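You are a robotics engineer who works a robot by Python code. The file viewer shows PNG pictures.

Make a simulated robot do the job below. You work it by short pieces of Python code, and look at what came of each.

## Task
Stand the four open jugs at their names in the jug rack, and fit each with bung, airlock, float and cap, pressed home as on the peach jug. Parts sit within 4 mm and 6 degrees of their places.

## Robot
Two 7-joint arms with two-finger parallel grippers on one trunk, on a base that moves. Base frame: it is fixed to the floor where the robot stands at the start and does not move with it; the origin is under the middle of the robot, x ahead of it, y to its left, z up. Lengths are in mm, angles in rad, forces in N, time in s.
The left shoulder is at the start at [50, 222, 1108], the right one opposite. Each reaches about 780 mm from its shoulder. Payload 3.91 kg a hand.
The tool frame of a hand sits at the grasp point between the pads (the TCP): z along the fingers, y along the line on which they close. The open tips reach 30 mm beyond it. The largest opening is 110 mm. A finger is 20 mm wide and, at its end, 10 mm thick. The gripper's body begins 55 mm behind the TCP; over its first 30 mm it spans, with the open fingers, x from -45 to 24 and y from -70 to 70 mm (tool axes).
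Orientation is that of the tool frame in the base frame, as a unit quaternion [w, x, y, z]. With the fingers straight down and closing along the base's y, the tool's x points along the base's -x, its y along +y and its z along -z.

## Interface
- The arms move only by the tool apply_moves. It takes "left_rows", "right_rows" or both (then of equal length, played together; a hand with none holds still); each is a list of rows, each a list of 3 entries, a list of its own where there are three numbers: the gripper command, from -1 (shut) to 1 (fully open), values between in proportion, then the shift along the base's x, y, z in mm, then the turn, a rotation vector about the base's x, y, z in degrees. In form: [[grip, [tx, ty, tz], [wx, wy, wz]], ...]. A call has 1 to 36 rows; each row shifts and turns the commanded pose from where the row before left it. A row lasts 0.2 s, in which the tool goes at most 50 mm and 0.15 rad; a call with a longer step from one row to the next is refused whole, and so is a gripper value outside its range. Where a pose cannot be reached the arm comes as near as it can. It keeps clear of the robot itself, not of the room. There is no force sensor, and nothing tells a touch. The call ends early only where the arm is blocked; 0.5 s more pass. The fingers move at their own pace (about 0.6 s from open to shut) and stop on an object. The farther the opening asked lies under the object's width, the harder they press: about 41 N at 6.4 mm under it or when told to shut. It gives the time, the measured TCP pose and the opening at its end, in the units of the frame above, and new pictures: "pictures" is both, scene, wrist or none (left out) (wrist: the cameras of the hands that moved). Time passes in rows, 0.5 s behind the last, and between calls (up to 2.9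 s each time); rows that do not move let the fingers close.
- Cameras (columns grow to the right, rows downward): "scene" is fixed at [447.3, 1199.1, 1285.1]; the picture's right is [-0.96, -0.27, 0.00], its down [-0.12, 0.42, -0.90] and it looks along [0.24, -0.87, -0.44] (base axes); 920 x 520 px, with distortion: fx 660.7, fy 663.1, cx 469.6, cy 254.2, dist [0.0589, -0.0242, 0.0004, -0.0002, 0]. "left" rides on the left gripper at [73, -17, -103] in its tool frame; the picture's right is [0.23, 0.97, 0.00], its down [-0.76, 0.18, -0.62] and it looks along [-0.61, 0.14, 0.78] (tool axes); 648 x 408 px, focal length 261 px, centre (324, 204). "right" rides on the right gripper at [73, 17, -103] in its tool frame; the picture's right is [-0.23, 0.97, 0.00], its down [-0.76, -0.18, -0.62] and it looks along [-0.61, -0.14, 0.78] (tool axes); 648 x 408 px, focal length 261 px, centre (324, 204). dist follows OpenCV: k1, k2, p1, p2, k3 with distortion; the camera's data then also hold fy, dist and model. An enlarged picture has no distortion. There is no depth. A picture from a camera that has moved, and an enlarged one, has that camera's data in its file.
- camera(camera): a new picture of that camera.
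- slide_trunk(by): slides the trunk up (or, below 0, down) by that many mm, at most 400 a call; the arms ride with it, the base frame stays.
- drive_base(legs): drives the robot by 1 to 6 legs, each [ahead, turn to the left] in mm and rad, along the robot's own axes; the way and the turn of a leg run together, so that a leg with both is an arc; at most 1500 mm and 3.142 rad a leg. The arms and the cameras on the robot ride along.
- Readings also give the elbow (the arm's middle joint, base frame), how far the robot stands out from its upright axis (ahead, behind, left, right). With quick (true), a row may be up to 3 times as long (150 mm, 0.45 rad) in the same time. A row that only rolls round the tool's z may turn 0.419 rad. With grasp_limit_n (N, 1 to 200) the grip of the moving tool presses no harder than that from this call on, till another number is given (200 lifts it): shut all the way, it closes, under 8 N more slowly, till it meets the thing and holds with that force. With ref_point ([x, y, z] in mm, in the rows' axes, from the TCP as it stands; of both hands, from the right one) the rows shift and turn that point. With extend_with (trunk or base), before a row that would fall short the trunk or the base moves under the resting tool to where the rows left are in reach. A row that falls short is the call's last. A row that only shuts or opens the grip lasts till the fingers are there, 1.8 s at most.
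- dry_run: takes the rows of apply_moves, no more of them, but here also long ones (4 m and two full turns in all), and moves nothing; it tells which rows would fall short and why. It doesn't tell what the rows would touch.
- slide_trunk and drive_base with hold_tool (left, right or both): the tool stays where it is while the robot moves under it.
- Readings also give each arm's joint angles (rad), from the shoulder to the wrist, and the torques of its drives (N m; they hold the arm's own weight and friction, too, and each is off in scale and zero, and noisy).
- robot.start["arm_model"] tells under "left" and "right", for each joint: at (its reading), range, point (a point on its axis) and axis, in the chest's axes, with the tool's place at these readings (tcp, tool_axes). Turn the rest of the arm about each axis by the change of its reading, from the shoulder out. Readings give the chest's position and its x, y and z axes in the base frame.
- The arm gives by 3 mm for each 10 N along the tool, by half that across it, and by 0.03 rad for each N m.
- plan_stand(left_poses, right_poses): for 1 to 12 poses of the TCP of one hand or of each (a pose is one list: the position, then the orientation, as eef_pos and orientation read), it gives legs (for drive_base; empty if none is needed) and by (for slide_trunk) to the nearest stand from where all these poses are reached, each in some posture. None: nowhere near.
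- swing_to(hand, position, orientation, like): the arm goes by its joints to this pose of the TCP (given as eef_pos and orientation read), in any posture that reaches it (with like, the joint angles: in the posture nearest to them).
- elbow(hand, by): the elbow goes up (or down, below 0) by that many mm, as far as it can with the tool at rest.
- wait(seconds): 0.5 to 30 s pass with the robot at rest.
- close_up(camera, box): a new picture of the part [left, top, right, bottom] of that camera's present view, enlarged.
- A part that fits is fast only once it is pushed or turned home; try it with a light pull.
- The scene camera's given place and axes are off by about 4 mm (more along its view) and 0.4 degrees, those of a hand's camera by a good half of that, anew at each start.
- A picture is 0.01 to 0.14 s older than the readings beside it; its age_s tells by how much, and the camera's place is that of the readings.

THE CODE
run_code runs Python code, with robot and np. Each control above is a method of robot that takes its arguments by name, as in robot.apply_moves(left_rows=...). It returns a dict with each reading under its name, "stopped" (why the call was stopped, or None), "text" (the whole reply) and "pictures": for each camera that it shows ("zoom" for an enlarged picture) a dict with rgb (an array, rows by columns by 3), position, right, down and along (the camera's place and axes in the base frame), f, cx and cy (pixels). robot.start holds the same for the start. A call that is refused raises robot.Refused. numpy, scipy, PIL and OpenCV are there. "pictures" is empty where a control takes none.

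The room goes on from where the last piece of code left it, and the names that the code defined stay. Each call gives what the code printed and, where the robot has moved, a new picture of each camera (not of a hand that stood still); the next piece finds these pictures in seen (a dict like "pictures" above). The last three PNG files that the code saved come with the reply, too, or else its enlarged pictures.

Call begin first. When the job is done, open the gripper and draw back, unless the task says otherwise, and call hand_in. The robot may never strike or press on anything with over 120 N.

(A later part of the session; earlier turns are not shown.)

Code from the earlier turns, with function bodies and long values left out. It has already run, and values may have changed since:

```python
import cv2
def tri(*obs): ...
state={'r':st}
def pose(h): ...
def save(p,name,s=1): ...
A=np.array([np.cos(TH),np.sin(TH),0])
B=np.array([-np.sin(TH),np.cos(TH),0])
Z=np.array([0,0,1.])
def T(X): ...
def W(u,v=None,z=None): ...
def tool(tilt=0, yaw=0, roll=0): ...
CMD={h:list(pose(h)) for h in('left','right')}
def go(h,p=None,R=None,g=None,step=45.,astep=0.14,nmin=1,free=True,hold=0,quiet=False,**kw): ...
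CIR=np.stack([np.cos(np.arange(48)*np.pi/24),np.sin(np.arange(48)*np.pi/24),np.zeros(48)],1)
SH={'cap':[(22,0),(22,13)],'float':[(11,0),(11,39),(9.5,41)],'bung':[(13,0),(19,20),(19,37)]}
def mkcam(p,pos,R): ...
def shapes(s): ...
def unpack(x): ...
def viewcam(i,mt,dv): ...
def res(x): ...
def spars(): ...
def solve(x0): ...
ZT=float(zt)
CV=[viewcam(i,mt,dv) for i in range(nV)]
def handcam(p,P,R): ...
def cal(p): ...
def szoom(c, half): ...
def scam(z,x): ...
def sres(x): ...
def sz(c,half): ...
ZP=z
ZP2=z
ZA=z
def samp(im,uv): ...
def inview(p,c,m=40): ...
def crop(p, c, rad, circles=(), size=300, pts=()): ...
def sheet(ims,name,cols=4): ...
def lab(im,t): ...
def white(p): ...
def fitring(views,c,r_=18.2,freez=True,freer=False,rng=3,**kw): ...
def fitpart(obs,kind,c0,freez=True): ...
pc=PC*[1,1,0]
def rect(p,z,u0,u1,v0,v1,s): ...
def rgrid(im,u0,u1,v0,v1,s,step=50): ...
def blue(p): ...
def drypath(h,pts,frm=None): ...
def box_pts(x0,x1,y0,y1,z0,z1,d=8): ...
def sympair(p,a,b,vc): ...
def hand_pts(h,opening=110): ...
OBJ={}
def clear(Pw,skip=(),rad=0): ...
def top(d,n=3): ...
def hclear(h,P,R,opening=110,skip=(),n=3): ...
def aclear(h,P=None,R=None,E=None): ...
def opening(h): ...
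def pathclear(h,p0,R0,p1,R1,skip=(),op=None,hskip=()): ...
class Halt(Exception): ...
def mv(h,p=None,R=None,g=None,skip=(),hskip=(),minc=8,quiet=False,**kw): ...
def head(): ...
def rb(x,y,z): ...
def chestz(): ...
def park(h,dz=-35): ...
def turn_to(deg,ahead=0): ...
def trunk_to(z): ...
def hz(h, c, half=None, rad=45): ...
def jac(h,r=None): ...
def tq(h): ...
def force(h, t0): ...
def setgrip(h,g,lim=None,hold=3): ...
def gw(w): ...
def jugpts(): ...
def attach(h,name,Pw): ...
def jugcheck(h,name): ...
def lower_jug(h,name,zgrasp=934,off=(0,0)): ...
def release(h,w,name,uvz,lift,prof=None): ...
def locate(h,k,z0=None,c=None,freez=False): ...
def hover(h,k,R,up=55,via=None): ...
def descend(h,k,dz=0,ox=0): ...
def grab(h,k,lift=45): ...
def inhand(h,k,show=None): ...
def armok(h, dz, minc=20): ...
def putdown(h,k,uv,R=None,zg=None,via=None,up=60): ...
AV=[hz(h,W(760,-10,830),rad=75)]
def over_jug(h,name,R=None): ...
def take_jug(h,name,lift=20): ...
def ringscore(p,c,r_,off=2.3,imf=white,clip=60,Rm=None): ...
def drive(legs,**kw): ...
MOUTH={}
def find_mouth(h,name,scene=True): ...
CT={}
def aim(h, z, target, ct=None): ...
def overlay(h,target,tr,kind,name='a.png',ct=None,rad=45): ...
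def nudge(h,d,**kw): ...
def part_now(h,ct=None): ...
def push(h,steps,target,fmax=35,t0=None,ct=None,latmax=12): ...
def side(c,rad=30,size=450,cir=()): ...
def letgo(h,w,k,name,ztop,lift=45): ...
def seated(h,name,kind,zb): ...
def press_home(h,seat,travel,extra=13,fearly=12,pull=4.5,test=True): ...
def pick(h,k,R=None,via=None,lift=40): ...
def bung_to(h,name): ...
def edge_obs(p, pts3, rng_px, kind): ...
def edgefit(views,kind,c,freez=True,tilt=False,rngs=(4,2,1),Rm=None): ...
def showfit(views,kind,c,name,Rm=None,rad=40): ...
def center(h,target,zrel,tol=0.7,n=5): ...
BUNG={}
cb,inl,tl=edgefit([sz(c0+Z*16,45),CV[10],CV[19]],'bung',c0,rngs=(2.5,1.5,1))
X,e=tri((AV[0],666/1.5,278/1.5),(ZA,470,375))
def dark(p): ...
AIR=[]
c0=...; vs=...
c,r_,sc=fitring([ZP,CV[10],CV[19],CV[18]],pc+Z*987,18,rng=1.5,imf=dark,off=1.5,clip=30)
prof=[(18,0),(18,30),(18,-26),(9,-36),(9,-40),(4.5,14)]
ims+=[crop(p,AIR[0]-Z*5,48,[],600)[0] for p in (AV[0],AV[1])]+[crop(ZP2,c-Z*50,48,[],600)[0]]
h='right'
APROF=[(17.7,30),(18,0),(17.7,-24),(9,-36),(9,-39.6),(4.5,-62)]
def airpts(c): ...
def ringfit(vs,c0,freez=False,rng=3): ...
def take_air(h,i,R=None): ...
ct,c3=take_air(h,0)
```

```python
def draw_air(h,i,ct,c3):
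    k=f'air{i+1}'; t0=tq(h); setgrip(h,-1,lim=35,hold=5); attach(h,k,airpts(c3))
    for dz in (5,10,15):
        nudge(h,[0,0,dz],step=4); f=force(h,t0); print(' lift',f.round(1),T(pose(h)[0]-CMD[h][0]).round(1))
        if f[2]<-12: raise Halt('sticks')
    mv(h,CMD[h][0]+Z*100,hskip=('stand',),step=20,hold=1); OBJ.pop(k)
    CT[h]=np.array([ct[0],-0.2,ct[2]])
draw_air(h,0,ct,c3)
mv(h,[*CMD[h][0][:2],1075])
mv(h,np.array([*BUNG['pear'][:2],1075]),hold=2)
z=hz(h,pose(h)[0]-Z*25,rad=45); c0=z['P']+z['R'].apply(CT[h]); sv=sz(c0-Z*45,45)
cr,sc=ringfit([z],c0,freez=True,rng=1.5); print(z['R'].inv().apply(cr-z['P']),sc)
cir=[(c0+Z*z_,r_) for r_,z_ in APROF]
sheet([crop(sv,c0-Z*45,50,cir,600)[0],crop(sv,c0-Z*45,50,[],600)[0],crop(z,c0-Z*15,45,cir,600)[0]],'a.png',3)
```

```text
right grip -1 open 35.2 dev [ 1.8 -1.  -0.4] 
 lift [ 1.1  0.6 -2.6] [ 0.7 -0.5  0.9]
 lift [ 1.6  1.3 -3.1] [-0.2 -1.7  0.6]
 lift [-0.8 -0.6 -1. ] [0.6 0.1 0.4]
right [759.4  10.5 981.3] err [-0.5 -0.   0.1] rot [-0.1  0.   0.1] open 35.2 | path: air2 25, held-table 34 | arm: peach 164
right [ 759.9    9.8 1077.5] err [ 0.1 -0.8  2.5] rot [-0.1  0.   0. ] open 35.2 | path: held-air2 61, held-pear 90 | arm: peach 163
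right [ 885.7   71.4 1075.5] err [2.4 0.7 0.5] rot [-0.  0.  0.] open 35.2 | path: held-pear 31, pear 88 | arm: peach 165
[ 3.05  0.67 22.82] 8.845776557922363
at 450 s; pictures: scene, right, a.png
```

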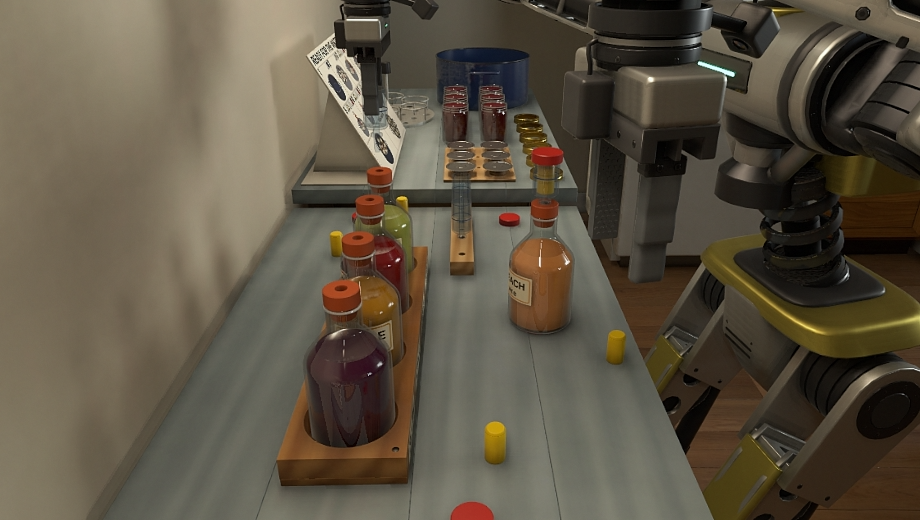

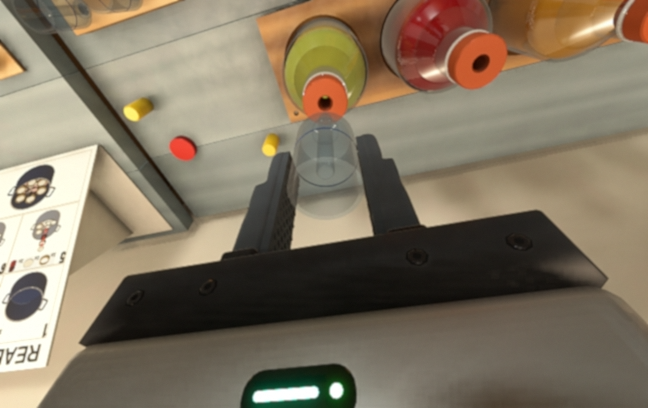

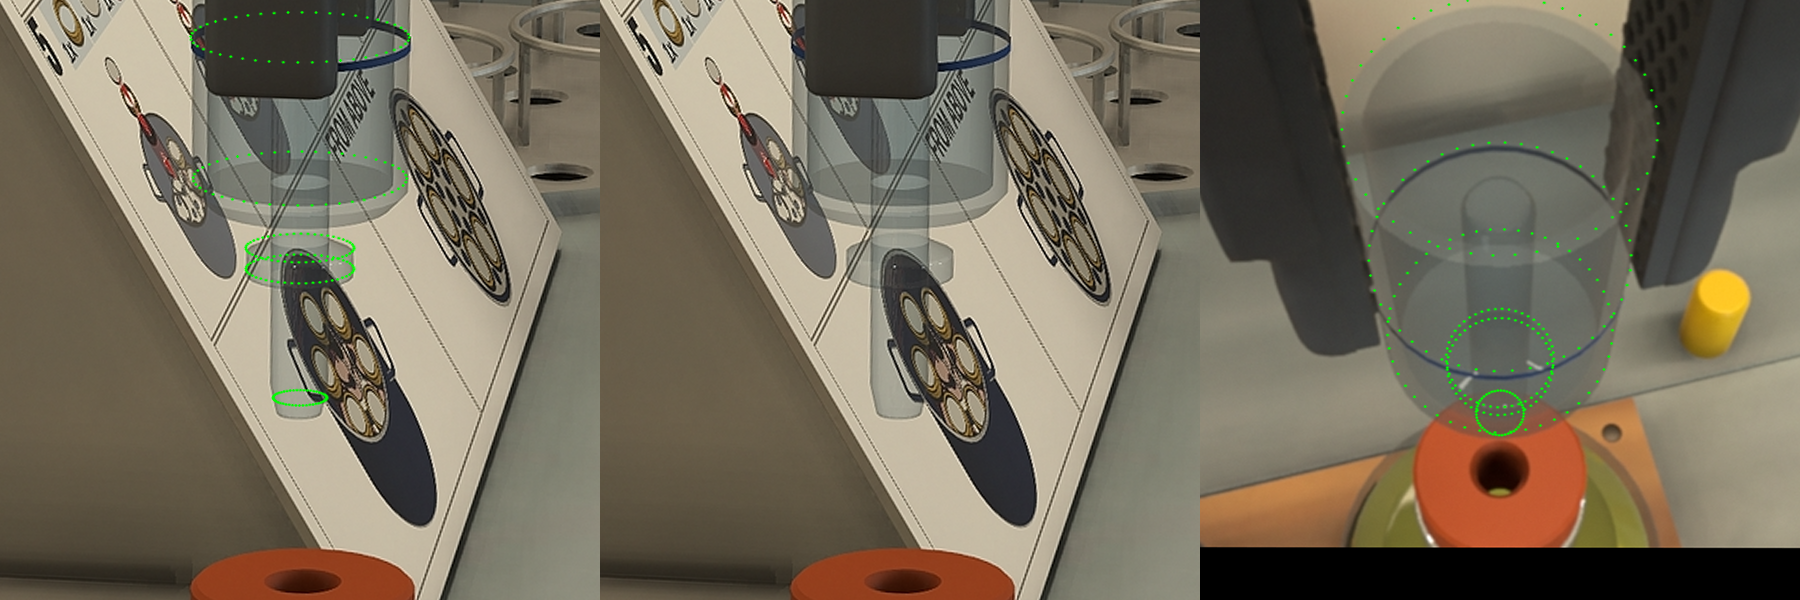

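```python
APROF[-1]=(3.7,-63.6); SH['air']=[(r_,z_+63.6) for r_,z_ in APROF]
CT[h]=np.array([1.2,-0.2,25.2+63.6])
def find_bung(h,name):
    c0=BUNG[name]; z=hz(h,c0+Z*28,rad=40); vs=[z,sz(c0+Z*16,45)]
    cb,inl,tl=edgefit(vs,'bung',c0,rngs=(2.5,1.5,1),freez=False); print(name,'bung',T(cb).round(1),'moved',T(cb-c0).round(1),round(inl,2)); BUNG[name]=cb; return cb+Z*31.84,z
def air_over(h,name):
    c,z=find_bung(h,name)
    mv(h,aim(h,z,c+Z*9),hskip=(name,),free=False,step=10,hold=2)
    center(h,c,6)
    z=hz(h,c+Z*30,rad=50); b=z['P']+z['R'].apply(CT[h]); cir=[(c,6.4),(c-Z,19)]+[(b+Z*zz,r_) for r_,zz in SH['air']]
    sv=sz(c+Z*25,45)
    sheet([crop(sv,c+Z*15,30,cir,600)[0],crop(sv,c+Z*15,30,[],600)[0],crop(z,c+Z*40,45,cir,600)[0]],'b.png',3); return c
c=air_over(h,'pear')
```

```text
pear bung [883.3  71.7 924.7] moved [0. 1. 0.] 0.48
right [ 882.1   70.1 1053.4] err [-1.3 -1.1 -0.2] rot [-0.  -0.1 -0.1] open 35.2 | path: pear 67, held-cherry 96 | arm: peach 165
  off [-2.  -1.8  2.2]
  off [-0.8  1.4  0.4]
  off [ 0.9 -0.3 -0.1]
  off [-0.1 -0.  -0.6]
at 452 s; pictures: scene, right, b.png
```

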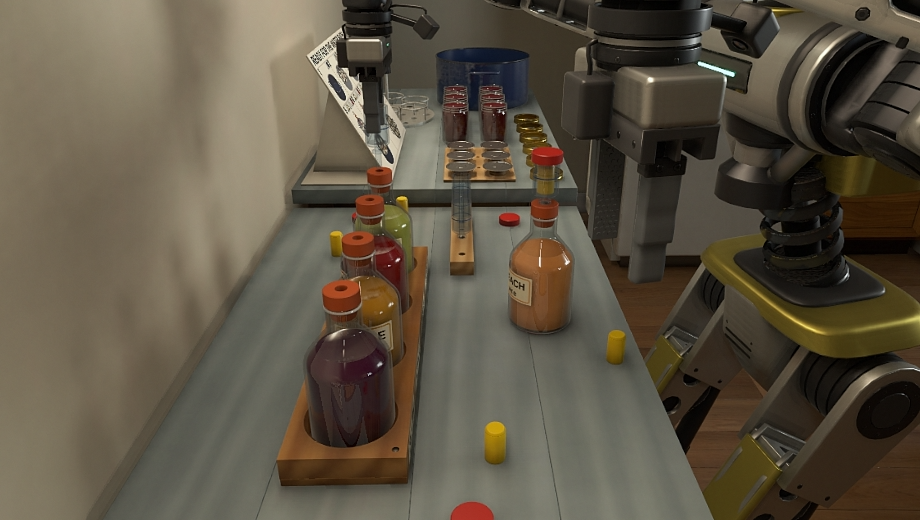

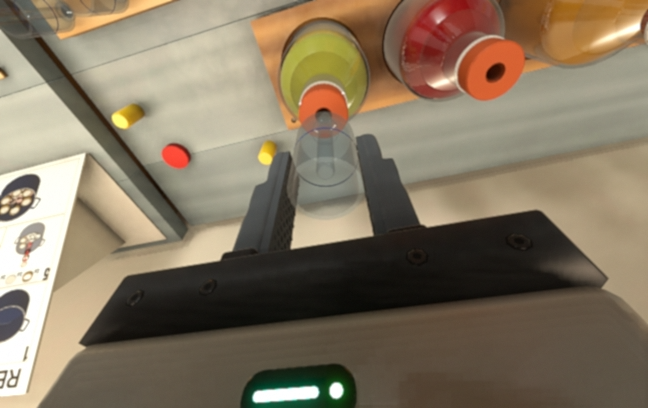

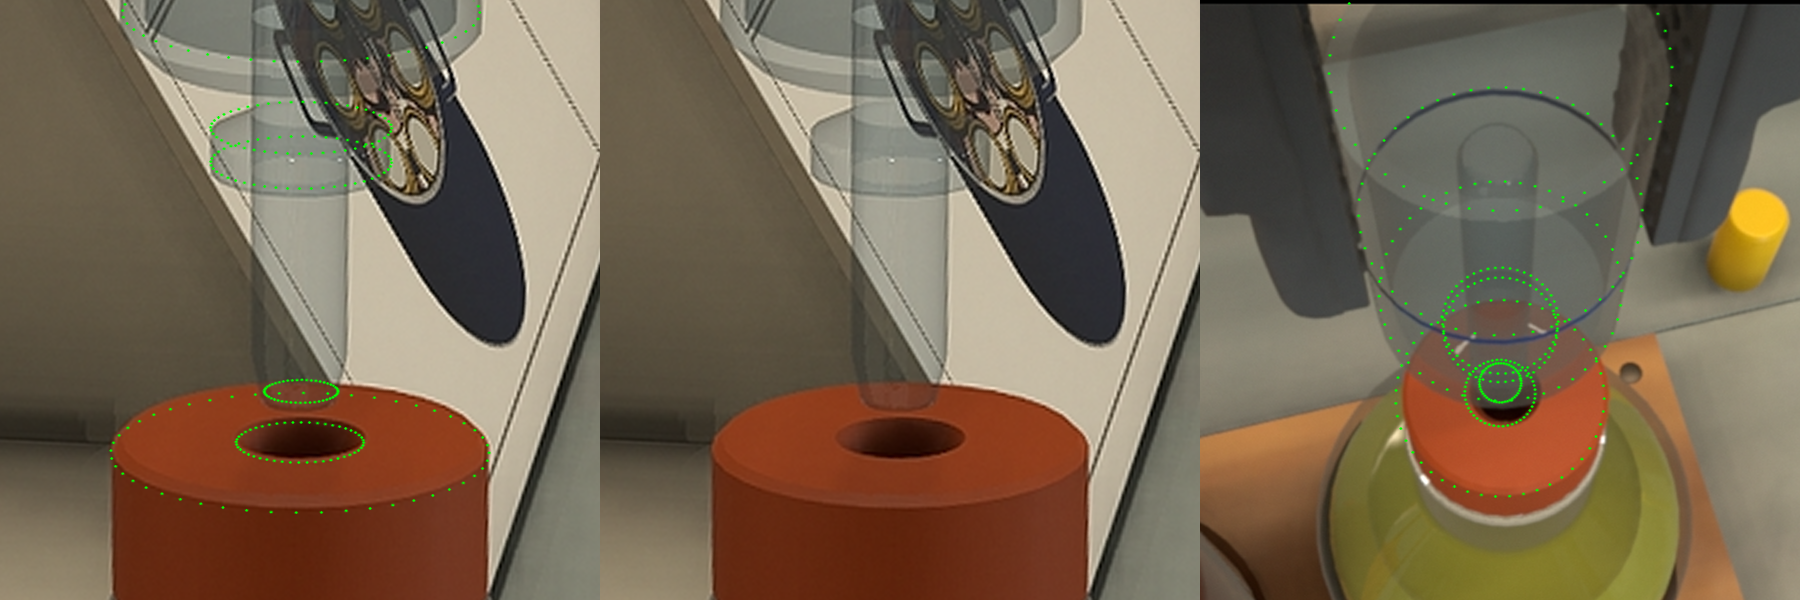

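```python
c=c-B*0.9; nudge(h,[0,-0.9,0],hold=1)
seat=c-Z*24
t0=press_home(h,seat,part_now(h)[2]-0.4-seat[2],pull=3.5)
sheet([side(c+Z*10),side(pc+Z*956.9)],'a.png',2)
```

```text
cmd 1048.1 part-target [ 0.6 -0.6 27.1] dev [ 0.  -0.3  0.3] F [ 0.5  0.4 -0.4] open 35.2
cmd 1044.6 part-target [ 0.6  2.  22.4] dev [ 0.   2.3 -0.9] F [-0.8 -0.7  0.8] open 35.2
cmd 1041.0 part-target [ 0.7 -0.3 20. ] dev [0.2 0.1 0.3] F [-0.4 -0.4  1.7] open 35.2
cmd 1037.5 part-target [-0.2  1.1 15.1] dev [-0.7  1.5 -1.1] F [ 0.2 -0.4  0.7] open 35.2
cmd 1034.0 part-target [ 0.9  0.5 12.8] dev [0.3 0.7 0.1] F [-1.4  0.4  0.7] open 35.2
cmd 1030.5 part-target [ 0.9 -0.2  9.3] dev [0.1 0.  0.1] F [-1.  0.  1.] open 35.2
cmd 1027.0 part-target [ 0.3 -0.2  5.5] dev [-0.7  0.3 -0.2] F [0.9 0.1 1.4] open 35.2
cmd 1023.4 part-target [ 1.4 -0.   3.9] dev [0.6 0.4 1.8] F [ 0.4 -0.4  1.8] open 35.2
cmd 1020.4 part-target [ 1.8 -0.5  2.1] dev [ 0.9 -0.1  3. ] F [ 0.  -2.3  5. ] open 35.2
cmd 1017.4 part-target [ 1.8 -0.4  2.1] dev [0.9 0.2 6. ] F [-2.1 -3.   9.8] open 35.2
cmd 1013.4 part-target [ 1.8 -0.3  2. ] dev [0.9 0.1 9.9] F [-0.9 -3.8 16.5] open 35.2
cmd 1009.4 part-target [ 1.8 -0.3  2. ] dev [ 0.8  0.2 13.9] F [-0.8 -3.7 23.2] open 35.3
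cmd 1015.9 part-target [ 1.8 -0.2  2. ] dev [0.9 0.2 7.4] F [ 1.4 -1.4  9.5] open 35.3
cmd 1022.4 part-target [ 1.7 -0.2  2. ] dev [1.4 0.  0.9] F [1.9 0.1 0.4] open 35.3
cmd 1025.9 part-target [ 1.7 -0.3  2. ] dev [ 1.4 -0.1 -2.6] F [ 2.1  0.8 -7. ] open 35.3
  rose in the pull by 0.0
cmd 1022.4 part-target [1.7 0.  2.1] dev [1.3 0.2 1. ] F [-2.2 -2.5  0.9] open 35.3
at 461 s; pictures: scene, right, a.png
```

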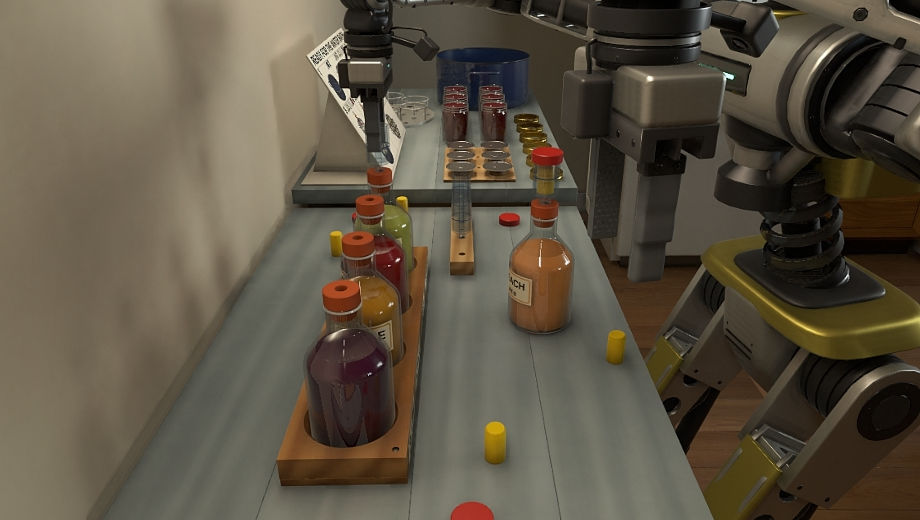

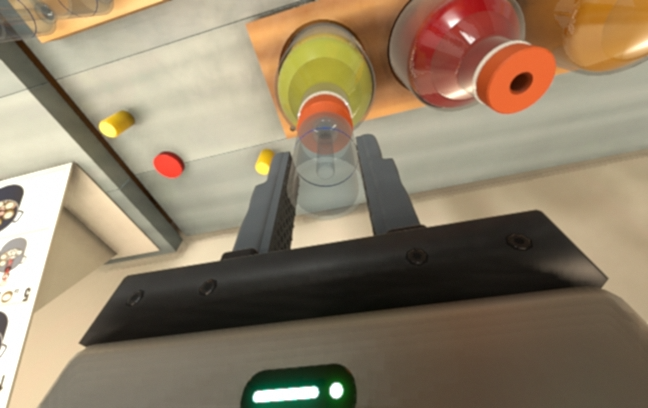

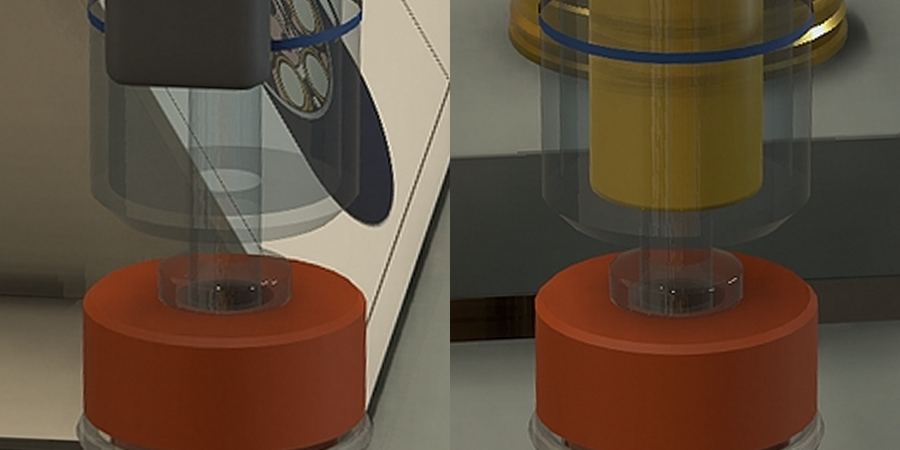

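```python
RING={}
def find_ring(h,name,freez=True):
    c0=RING.get(name,np.array([*BUNG[name][:2],996.1])); z=hz(h,c0,rad=40); sv=sz(c0,45)
    c,sc=ringfit([z,sv],c0,freez=freez,rng=1.5); RING[name]=c; print(name,'ring',T(c).round(1),'to bung',T(c-BUNG[name]).round(1),round(sc,1)); return c,z,sv
letgo(h,58,'air1','pear',1026.5,lift=55)
c,z,sv=find_ring(h,'pear'); sheet([crop(p,c,45,[(c,18)],450)[0] for p in (sv,z)],'c.png',2)
mv(h,W(770,0,1080),quiet=True)
ct,c3=take_air(h,1); draw_air(h,1,ct,c3); CT[h]=CT[h]+[0,0,63.6]
def air_to(h,name,R=None):
    mv(h,[*CMD[h][0][:2],1075],quiet=True)
    mv(h,W(790,T(BUNG[name])[1],1075),R,quiet=True)
    mv(h,np.array([*BUNG[name][:2],1075]),hold=2)
    return air_over(h,name)
c=air_to(h,'cherry')
```

```text
right grip 0.05 open 57.9 dev [1.4 0.3 1.1] 
right [ 884.6   70.2 1078.3] err [-0.3 -0.8  0.9] rot [-0.   0.1  0. ] open 57.9 | path: cherry 72, peach 164 | arm: peach 164
pear ring [883.4  71.2 996.6] to bung [ 0.  -0.5 71.9] 18.2
right [760.3 -59.4 897.8] err [-0.2  1.  -0.3] rot [-0.1  0.   0. ] open 57.9 | path: air3 16, stand 82 | arm: pear 120
air2 [0.9 0.4 0. ] 11.6
Traceback (most recent call last):
  File "code70", line 8, in <module>
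    ct,c3=take_air(h,1); draw_air(h,1,ct,c3); CT[h]=CT[h]+[0,0,63.6]
          ~~~~~~~~^^^^^
  File "code66", line 12, in take_air
    mv(h,z['cmd'][0]+c2+Z*25-z['P'],skip=(k,),free=False,step=12,hold=2)
    ~~^^^^^^^^^^^^^^^^^^^^^^^^^^^^^^^^^^^^^^^^^^^^^^^^^^^^^^^^^^^^^^^^^^
  File "code28", line 19, in mv
    if min(d.values())<minc: raise Halt('clearance: '+top(d))
                             ^^^^^^^^^^^^^^^^^^^^^^^^^^^^^^^^
Halt: clearance: air3 8, stand 35, rack 49
at 467 s; pictures: scene, right, c.png
```

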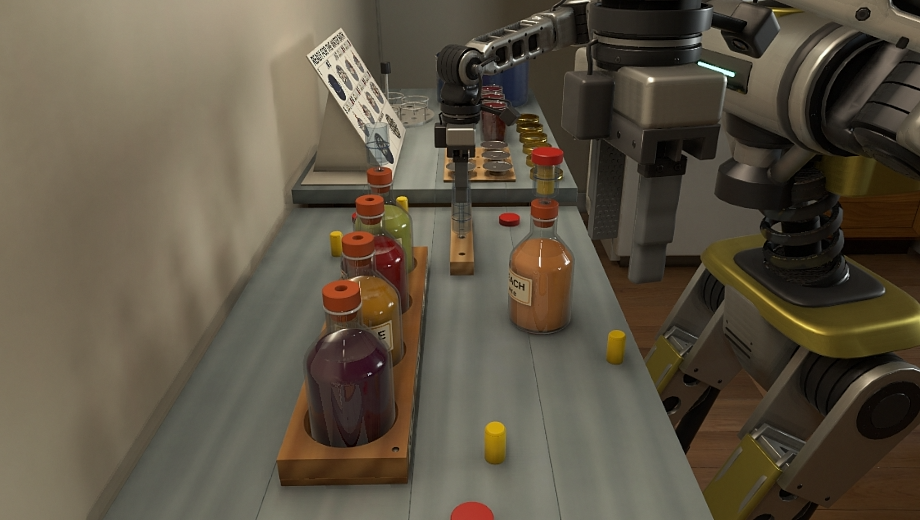

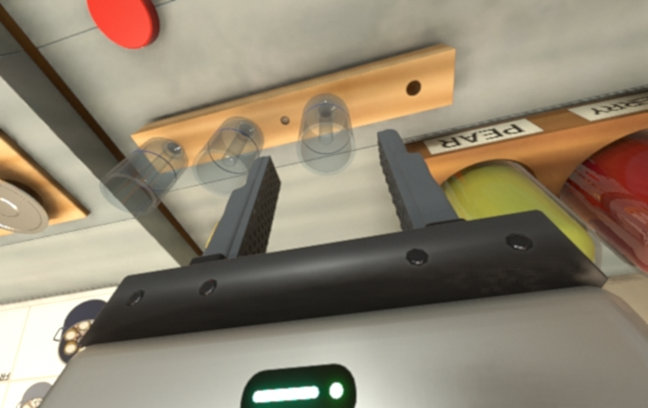

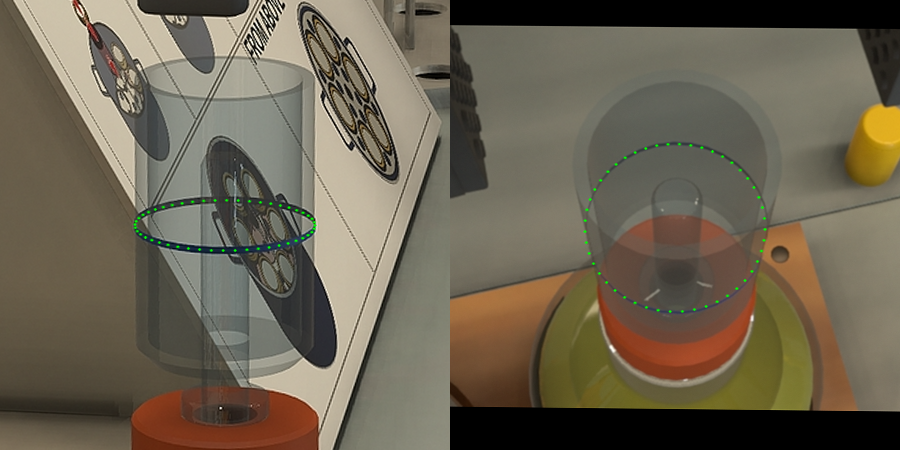

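```python
def take_air(h,i,R=None,high=True):
    R=R or tool(); k=f'air{i+1}'; c=AIR[i]
    if high: mv(h,[*c[:2],1000],R,g=gw(54),quiet=True)
    mv(h,c+Z*72,g=gw(54),skip=(k,),hold=3); armok(h,50)
    z=hz(h,c,rad=40); c2,sc=ringfit([z],c); print(k,T(c2-c).round(1),round(sc,1))
    if np.linalg.norm(c2-c)>2.5 or sc<5: save(z,'a.png'); raise Halt('ring not found')
    mv(h,z['cmd'][0]+c2+Z*25-z['P'],skip=(k,),free=False,step=12,hold=2,minc=6)
    for it in range(3):
        z=hz(h,c2,rad=40); c3,sc=ringfit([z],c2); ct=z['R'].inv().apply(c3-z['P']); print(' in tool',ct.round(1),round(sc,1))
        if (abs(ct[1])<0.6 and abs(ct[0])<1.5) or it==2: break
        go(h,CMD[h][0]+z['R'].apply([ct[0],ct[1],0])*0.8,free=False,quiet=True,hold=1)
    sheet([crop(z,c3,40,[(c3,18)],450)[0]],'a.png',1)
    return ct,c3
def air_to(h,name,R=None):
    mv(h,[*CMD[h][0][:2],1075],quiet=True)
    mv(h,W(790,T(BUNG[name])[1],1075),R,quiet=True)
    mv(h,np.array([*BUNG[name][:2],1075]),hold=2)
    return air_over(h,name)
ct,c3=take_air(h,1,high=False); draw_air(h,1,ct,c3); CT[h]=CT[h]+[0,0,63.6]
c=air_to(h,'cherry')
```

```text
right [760.7 -60.1 897.6] err [ 0.3  0.4 -0.5] rot [-0.1  0.   0. ] open 54.1 | path: air3 16, stand 82 | arm: pear 120
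air2 [0.4 0.3 0. ] 11.3
right [761.5 -61.2 852.6] err [ 0.9 -0.7  1.1] rot [-0.1  0.   0. ] open 54.1 | path: air3 10, stand 35 | arm: pear 110
 in tool [ 0.2  0.7 26.2] 14.7
 in tool [-0.2 -0.1 25.4] 14.5
right grip -1 open 35.1 dev [ 1.4 -0.1 -0.4] 
 lift [ 1.2 -0.1 -2.7] [1.5 0.6 0.3]
 lift [ 0.7 -0.  -2.6] [-0.1 -0.4  0.3]
 lift [-1.  -2.8 -1.7] [ 0.6 -0.4 -0.5]
right [761.4 -61.5 982.8] err [ 0.9 -1.5  1.3] rot [-0.1  0.  -0.1] open 35.1 | path: air3 25, held-table 32 | arm: peach 164
right [ 881.6  194.1 1074.4] err [ 0.1  1.6 -0.6] rot [-0.1  0.   0.1] open 35.1 | path: held-cherry 29, pear 77 | arm: peach 153
cherry bung [881.9 193.3 924.8] moved [0.4 0.8 0. ] 0.58
right [ 881.7  192.7 1055.1] err [-0.7 -0.   0.7] rot [-0.   0.  -0.1] open 35.1 | path: cherry 67, pear 74 | arm: peach 151
  off [ 0.2 -0.5  3.7]
  off [ 0.6 -0.4  0.8]
at 482 s; pictures: scene, right, a.png, b.png
```

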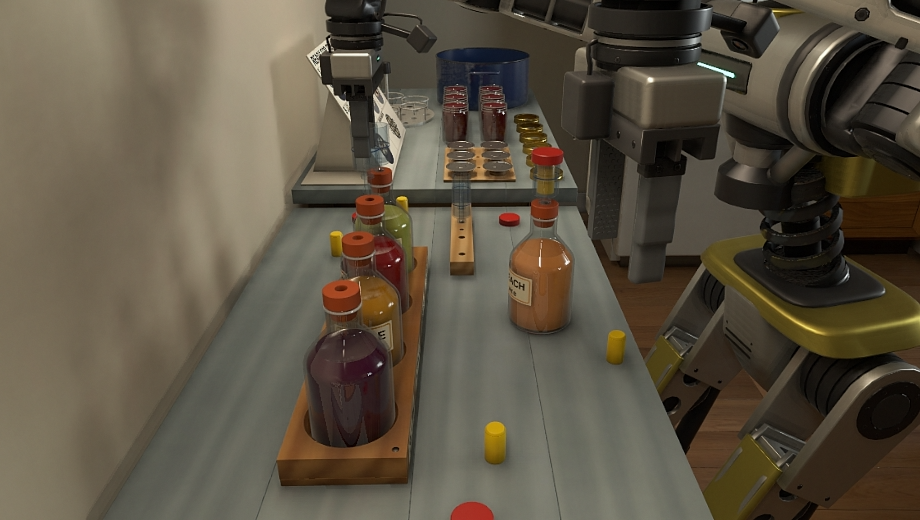

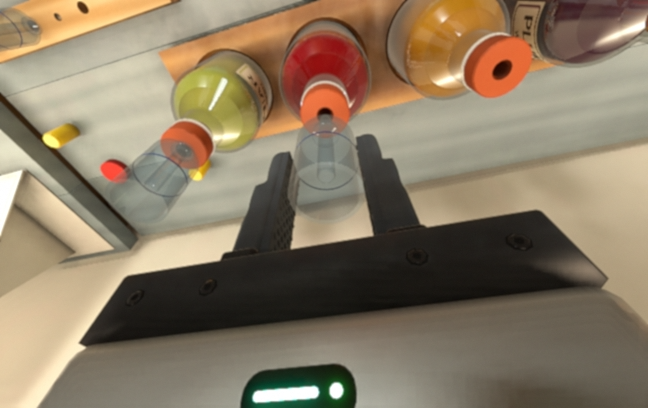

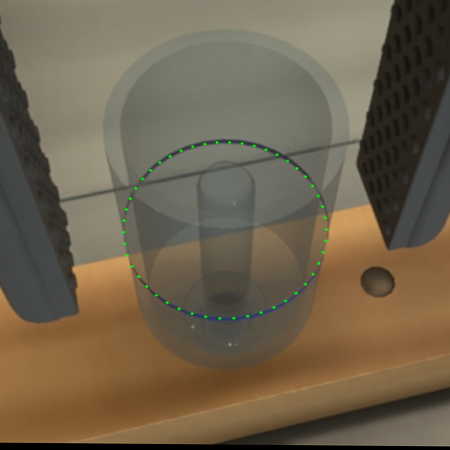

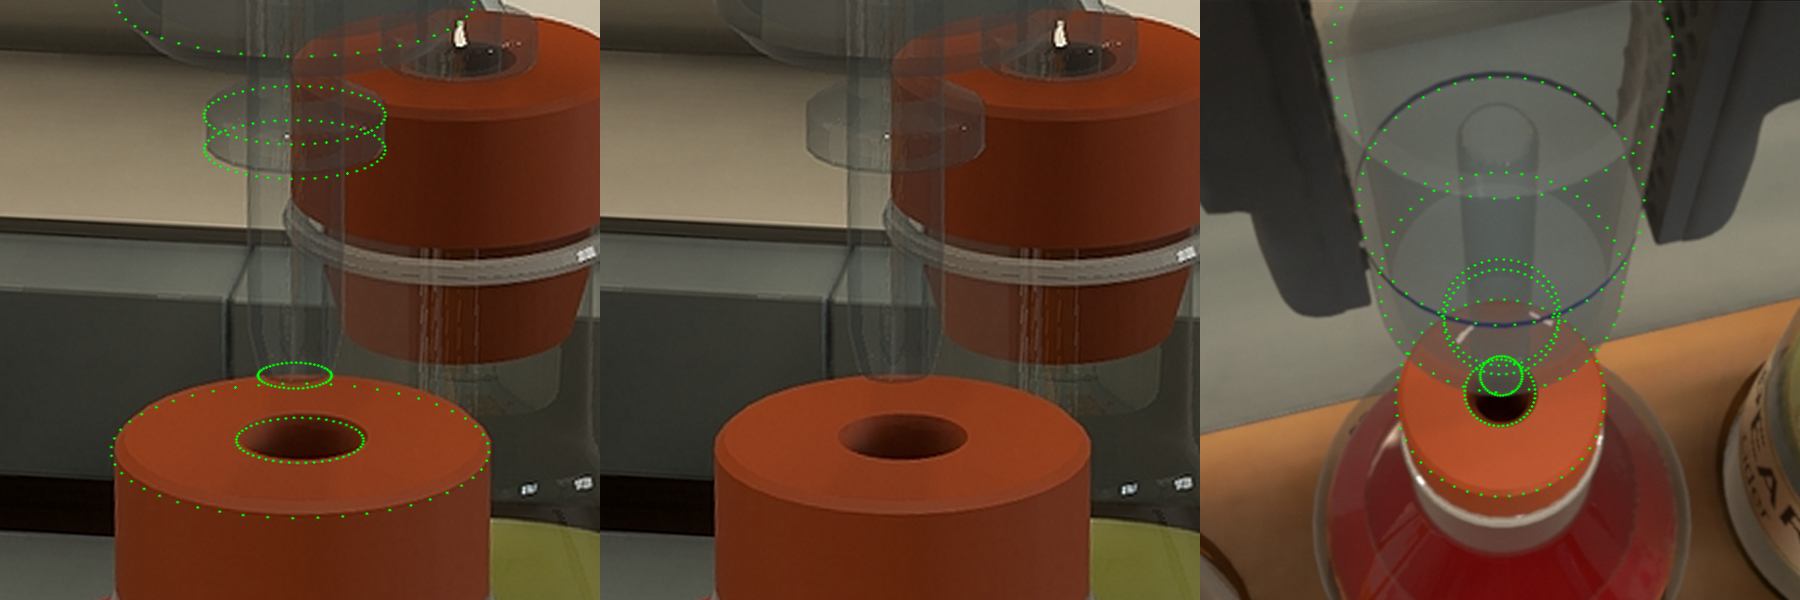

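```python
nudge(h,[-0.6,0,0],hold=1)
def air_in(h,name,k,c):
    seat=c-Z*23.5
    press_home(h,seat,part_now(h)[2]-seat[2],pull=3.5)
    s1=side(c+Z*10)
    letgo(h,56,k,name,1026.5,lift=55)
    c,z,sv=find_ring(h,name); sheet([s1]+[crop(p,c,45,[(c,18)],450)[0] for p in (sv,z)],'c.png',3)
air_in(h,'cherry','air2',c)
mv(h,W(780,100,1080),quiet=True)
mv(h,W(770,-100,1050),quiet=True)
ct,c3=take_air(h,2); draw_air(h,2,ct,c3); CT[h]=CT[h]+[0,0,63.6]
c=air_to(h,'apple')
```

```text
cmd 1047.7 part-target [ 1.4  0.3 25.3] dev [ 1.6  0.9 -0.3] F [-0.1  0.7  0.8] open 35.1
cmd 1044.0 part-target [ 0.6  0.1 21.5] dev [ 0.7  0.7 -0.4] F [-0.2  0.5  0.8] open 35.1
cmd 1040.3 part-target [-0.8 -0.2 18.3] dev [-0.6  0.4  0.1] F [-1.3 -1.9  1.7] open 35.1
cmd 1036.5 part-target [-0.5 -0.9 16.5] dev [-0.8  0.2  2.1] F [ 2.  -0.2  1.7] open 35.1
cmd 1032.8 part-target [ 0.1 -0.1 12.6] dev [-0.1  0.7  1.9] F [0.7 0.  2.4] open 35.1
cmd 1029.1 part-target [-0.6 -0.6  7.9] dev [-0.8  0.3  0.9] F [ 0.4 -0.8  1.5] open 35.1
cmd 1025.3 part-target [-0.3 -0.6  4.4] dev [-0.3  0.4  1.2] F [-0.3 -2.4  2.1] open 35.1
cmd 1021.6 part-target [-0.3  0.4  0.5] dev [-0.7  1.4  1. ] F [ 1.7 -2.9  2.4] open 35.1
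cmd 1018.6 part-target [-0.7 -0.1 -0.5] dev [-0.9  0.7  3. ] F [-1.4 -2.7  5.4] open 35.1
cmd 1015.6 part-target [-0.7 -0.1 -0.6] dev [-0.8  0.7  5.9] F [ 0.  -5.6 10.8] open 35.1
cmd 1011.6 part-target [-0.6 -0.4 -0.6] dev [-0.8  0.3  9.9] F [ 0.5 -4.2 17.8] open 35.1
cmd 1007.6 part-target [-0.4 -0.3 -0.6] dev [-0.8  0.4 13.9] F [-0.8 -4.4 25.4] open 35.4
cmd 1014.1 part-target [-0.4 -0.2 -0.6] dev [-0.6  0.4  7.4] F [ 0.6 -3.1 11.7] open 35.0
cmd 1020.6 part-target [ 1.3 -1.4  0.1] dev [ 1.2 -1.1  1.6] F [1.  1.1 0.8] open 35.0
cmd 1024.1 part-target [ 1.3 -1.5  0.1] dev [ 1.4 -1.1 -1.9] F [ 0.7  0.5 -6.4] open 35.0
  rose in the pull by 0.7
cmd 1020.6 part-target [ 1.3 -1.3  0.1] dev [ 1.3 -1.   1.6] F [-1.5 -0.9 -0.3] open 35.0
right grip 0.02 open 56.2 dev [-0.9 -0.   0.9] 
right [ 879.6  193.  1078.5] err [-2.  -0.1  2.9] rot [ 0.2 -0.1  0. ] open 56.2 | path: pear 60, apple 76 | arm: peach 152
cherry ring [881.8 193.  996.6] to bung [-0.1 -0.3 71.8] 16.1
right [ 763.8 -130.9  897. ] err [ 2.4 -0.4 -1.1] rot [-0.   0.2  0.1] open 53.8 | path: air4 17, stand 82 | arm: peach 164
air3 [ 0.7 -0.1  0. ] 11.2
right [ 761.1 -129.7  852.4] err [0.7 0.6 1.1] rot [-0.   0.1  0.1] open 53.8 | path: air4 10, stand 35 | arm: air3 134
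 in tool [-1.4  0.3 26.7] 14.6
right grip -1 open 34.8 dev [0.7 1.  0.9] 
 lift [-0.6 -0.5  1.4] [ 1.8  1.1 -0.2]
 lift [-0.2 -0.2 -0.7] [ 0.9 -0.4  1.1]
 lift [-1.4 -0.6  1.1] [ 0.4 -0.6  1.4]
right [ 761.1 -130.4  982.5] err [ 0.7 -0.2  1.2] rot [-0.  -0.  -0.1] open 34.8 | path: air4 24, held-table 31 | arm: peach 164
right [ 881.7  315.6 1075.3] err [ 2.4 -1.9  0.3] rot [-0.  -0.1  0. ] open 34.8 | path: held-apple 28, cherry 79 | arm: peach 115
apple bung [879.8 318.  924.5] moved [0.5 0.5 0. ] 0.58
right [ 878.2  317.5 1055.8] err [ 0.9 -1.9 -0.1] rot [-0.  0.  0.] open 34.8 | path: apple 69, cherry 78 | arm: peach 110
  off [-0.3  0.4  3.8]
  off [-1.8  0.5  0.8]
  off [-0.5  0.5  0.1]
at 514 s; pictures: scene, right, c.png, a.png, b.png
```

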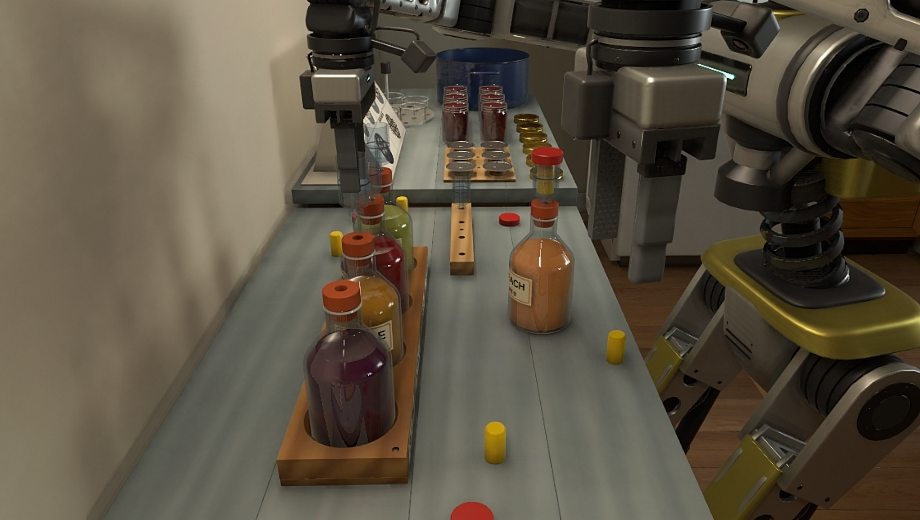

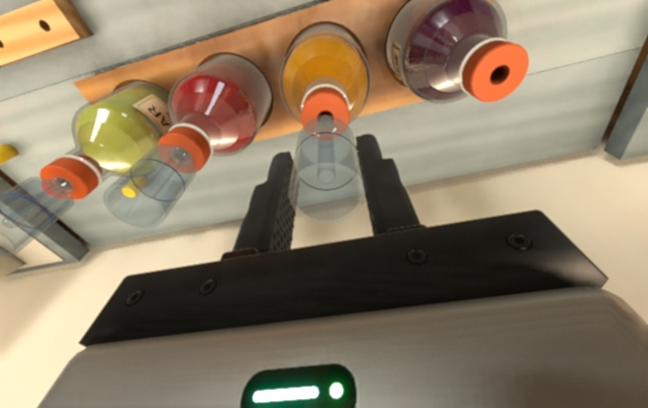

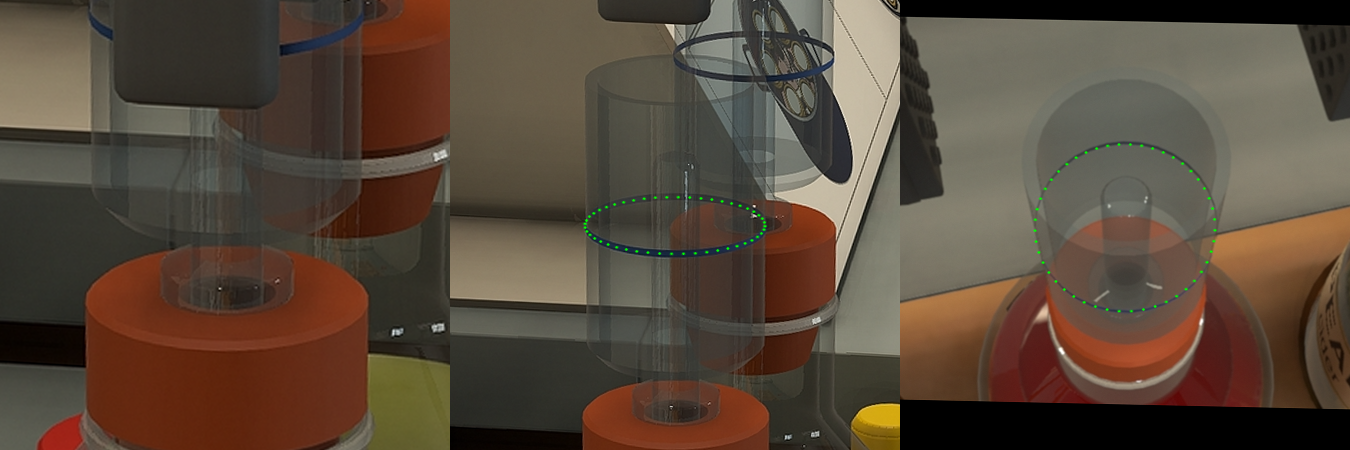

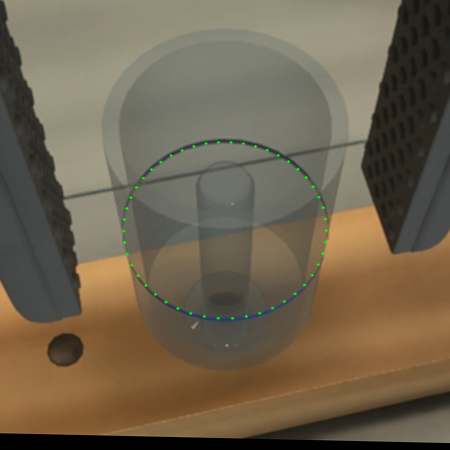

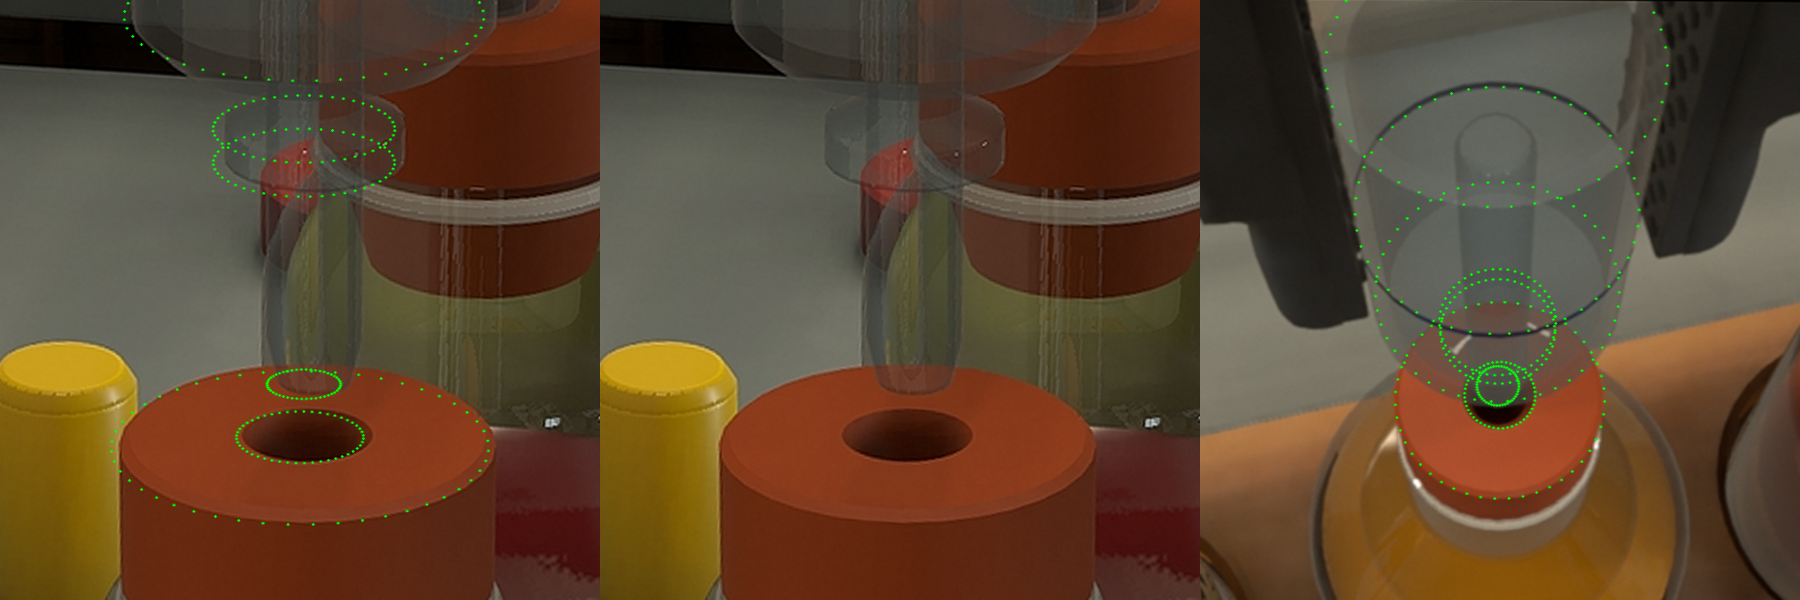

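```python
nudge(h,[0.5,0,0],hold=1)
air_in(h,'apple','air3',c)
print(state['r']['right_joint angles'])
print(drypath(h,[(W(790,330,1075),tool(0,10)),(W(790,443,1070),tool(0,20)),(np.array([*BUNG['plum'][:2],1065]),tool(0,20)),(np.array([*BUNG['plum'][:2],1005]),tool(0,20))]))
```

```text
cmd 1048.5 part-target [-0.  -0.3 26.2] dev [-0.6 -0.7  0.8] F [-0.7 -1.1  0.1] open 34.8
cmd 1044.5 part-target [ 0.5  0.1 20.7] dev [-0.1 -0.3 -0.7] F [ 0.3  0.9 -0.3] open 34.8
cmd 1040.6 part-target [-0.3  0.4 18.3] dev [-1.1  0.2  0.8] F [ 0.5 -1.4 -0.2] open 34.8
cmd 1036.6 part-target [ 0.3  0.1 13.5] dev [-0.5 -0.1 -0. ] F [ 0.2 -1.4  0.4] open 34.8
cmd 1032.6 part-target [-0.6  0.5  9.6] dev [-1.2  0.3  0.1] F [ 0.3 -2.5  1.5] open 34.8
cmd 1028.7 part-target [ 0.3 -0.9  6.4] dev [-0.5 -0.9  0.8] F [-0.1 -2.   0.6] open 34.8
cmd 1024.7 part-target [-0.3  1.3  2.7] dev [-1.   1.3  1.1] F [-0.5 -2.8  1.5] open 34.8
cmd 1021.7 part-target [-1.2  0.4 -0.6] dev [-1.7  0.5  0.8] F [-0.8 -2.4  1.3] open 34.8
cmd 1018.7 part-target [-1.3  0.5 -0.6] dev [-1.9  0.3  3.8] F [-0.4 -3.4  7.8] open 34.8
cmd 1014.7 part-target [-0.7  0.5 -0.8] dev [-1.5  0.2  7.6] F [ 0.3 -3.7 14.7] open 34.8
cmd 1010.7 part-target [-0.8  0.7 -0.8] dev [-1.6  0.3 11.6] F [-0.6 -6.2 20.5] open 34.8
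cmd 1017.2 part-target [-0.9  0.6 -0.8] dev [-1.5  0.2  5.1] F [ 1.1 -2.4  7.2] open 34.8
cmd 1023.7 part-target [-1.2  1.  -0.7] dev [-1.8  0.6 -1.3] F [ 2.3 -1.7 -3.7] open 34.8
cmd 1027.2 part-target [ 1.4  0.9 -1.8] dev [ 0.8  0.7 -5.9] F [  0.9  -1.  -10. ] open 34.8
  rose in the pull by -1.0
cmd 1023.7 part-target [-0.3  1.   2.6] dev [-1.3  0.6  2. ] F [ 0.5 -2.3  2.3] open 34.8
right grip 0.02 open 56.2 dev [-1.8  1.1  0.5] 
right [ 878.2  319.  1078.3] err [-0.9  0.3 -0.4] rot [-0.3  0.3  0. ] open 56.2 | path: cherry 63, plum 75 | arm: peach 114
apple ring [878.7 318.8 996.6] to bung [-1.1  0.8 72.1] 14.5
[1.787, 0.222, -1.484, 1.152, -1.426, 1.784, -1.977]
every row is in reach
at 525 s; pictures: scene, right, c.png
```

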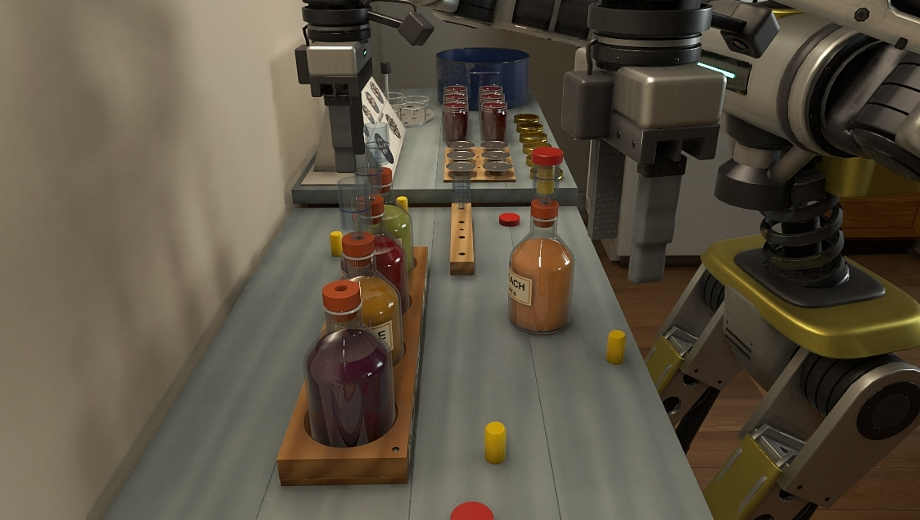

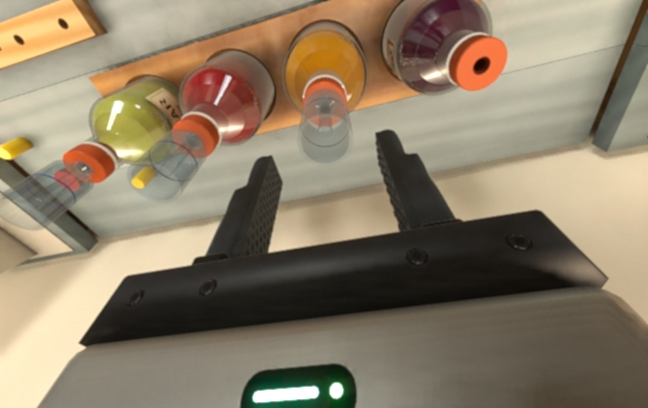

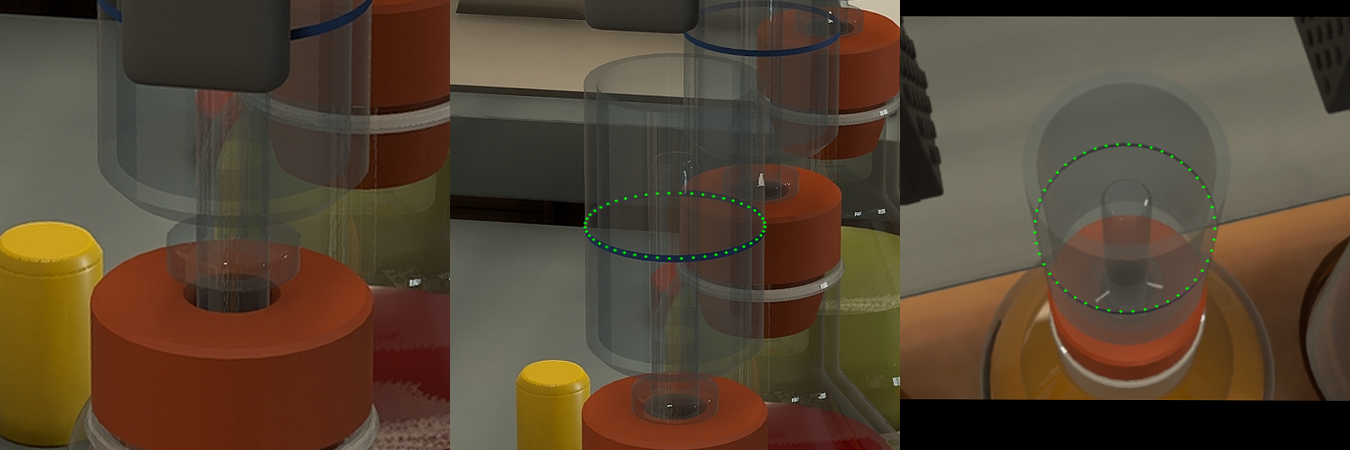

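```python
c=RING['apple']; z=hz(h,c,rad=40); c2,sc=ringfit([z],c)
mv(h,z['cmd'][0]+c2+Z*25-z['P'],skip=('apple',),free=False,step=10,hold=2)
for it in range(3):
    z=hz(h,c2,rad=40); c3,sc=ringfit([z],c2); ct=z['R'].inv().apply(c3-z['P']); print(' in tool',ct.round(1),round(sc,1))
    if (abs(ct[1])<0.6 and abs(ct[0])<1.5) or it==2: break
    go(h,CMD[h][0]+z['R'].apply([ct[0],ct[1],0])*0.8,free=False,quiet=True,hold=1)
setgrip(h,-1,lim=35,hold=5); CT[h]=ct+[0,0,63.6]
seat=c-Z*63.6; t0=tq(h); top_=c-Z*39.6
push(h,[3,4,4,3],seat,t0=t0,fmax=45,latmax=16); nudge(h,[0,0,0],hold=2); ims=[side(top_+Z*10)]
push(h,[-7,-7],seat,t0=t0,fmax=99); ims.append(side(top_+Z*10))
push(h,[-2.2],seat,t0=t0); ims.append(side(top_+Z*10))
push(h,[2.7],seat,t0=t0); ims.append(side(top_+Z*10))
sheet(ims,'a.png',4)
```

```text
right [ 877.5  321.  1020.4] err [-1.4  2.4 -1.1] rot [-0.2  0.2 -0.1] open 56.2 | path: cherry 63, plum 74 | arm: peach 105
 in tool [-1.6 -0.9 24.6] 11.3
 in tool [-1.5 -1.  25. ] 11.3
 in tool [ 1.1 -0.2 24.5] 11.0
right grip -1 open 35.0 dev [-2.1  1.8 -0.9] 
cmd 1018.5 part-target [-0.8 -0.4 -0.6] dev [-2.2  1.9  2. ] F [-0.5 -0.7  4.2] open 35.0
cmd 1014.5 part-target [-0.9 -0.3 -0.5] dev [-2.4  1.6  6.1] F [-0.  -2.1 12.5] open 35.0
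cmd 1010.5 part-target [-1.  -0.3 -0.6] dev [-2.5  1.6 10. ] F [-0.6 -2.9 19. ] open 35.0
cmd 1007.5 part-target [-0.7 -0.3 -0.6] dev [-2.4  1.6 13. ] F [-0.8 -1.3 23.4] open 35.0
cmd 1014.5 part-target [-0.8 -0.5 -0.6] dev [-2.3  1.6  6. ] F [ 1.5  1.1 10.7] open 35.0
cmd 1021.5 part-target [-0.7 -0.3 -0.6] dev [-2.2  1.5 -1. ] F [1.1 2.5 0.3] open 35.0
cmd 1023.7 part-target [-0.4  0.2 -0.4] dev [-1.6  1.9 -3. ] F [ 0.1  0.6 -4.6] open 35.0
cmd 1021.0 part-target [-0.5  0.2 -0.4] dev [-1.8  1.8 -0.3] F [-0.5  1.5 -0.9] open 35.0
at 534 s; pictures: scene, right, a.png
```

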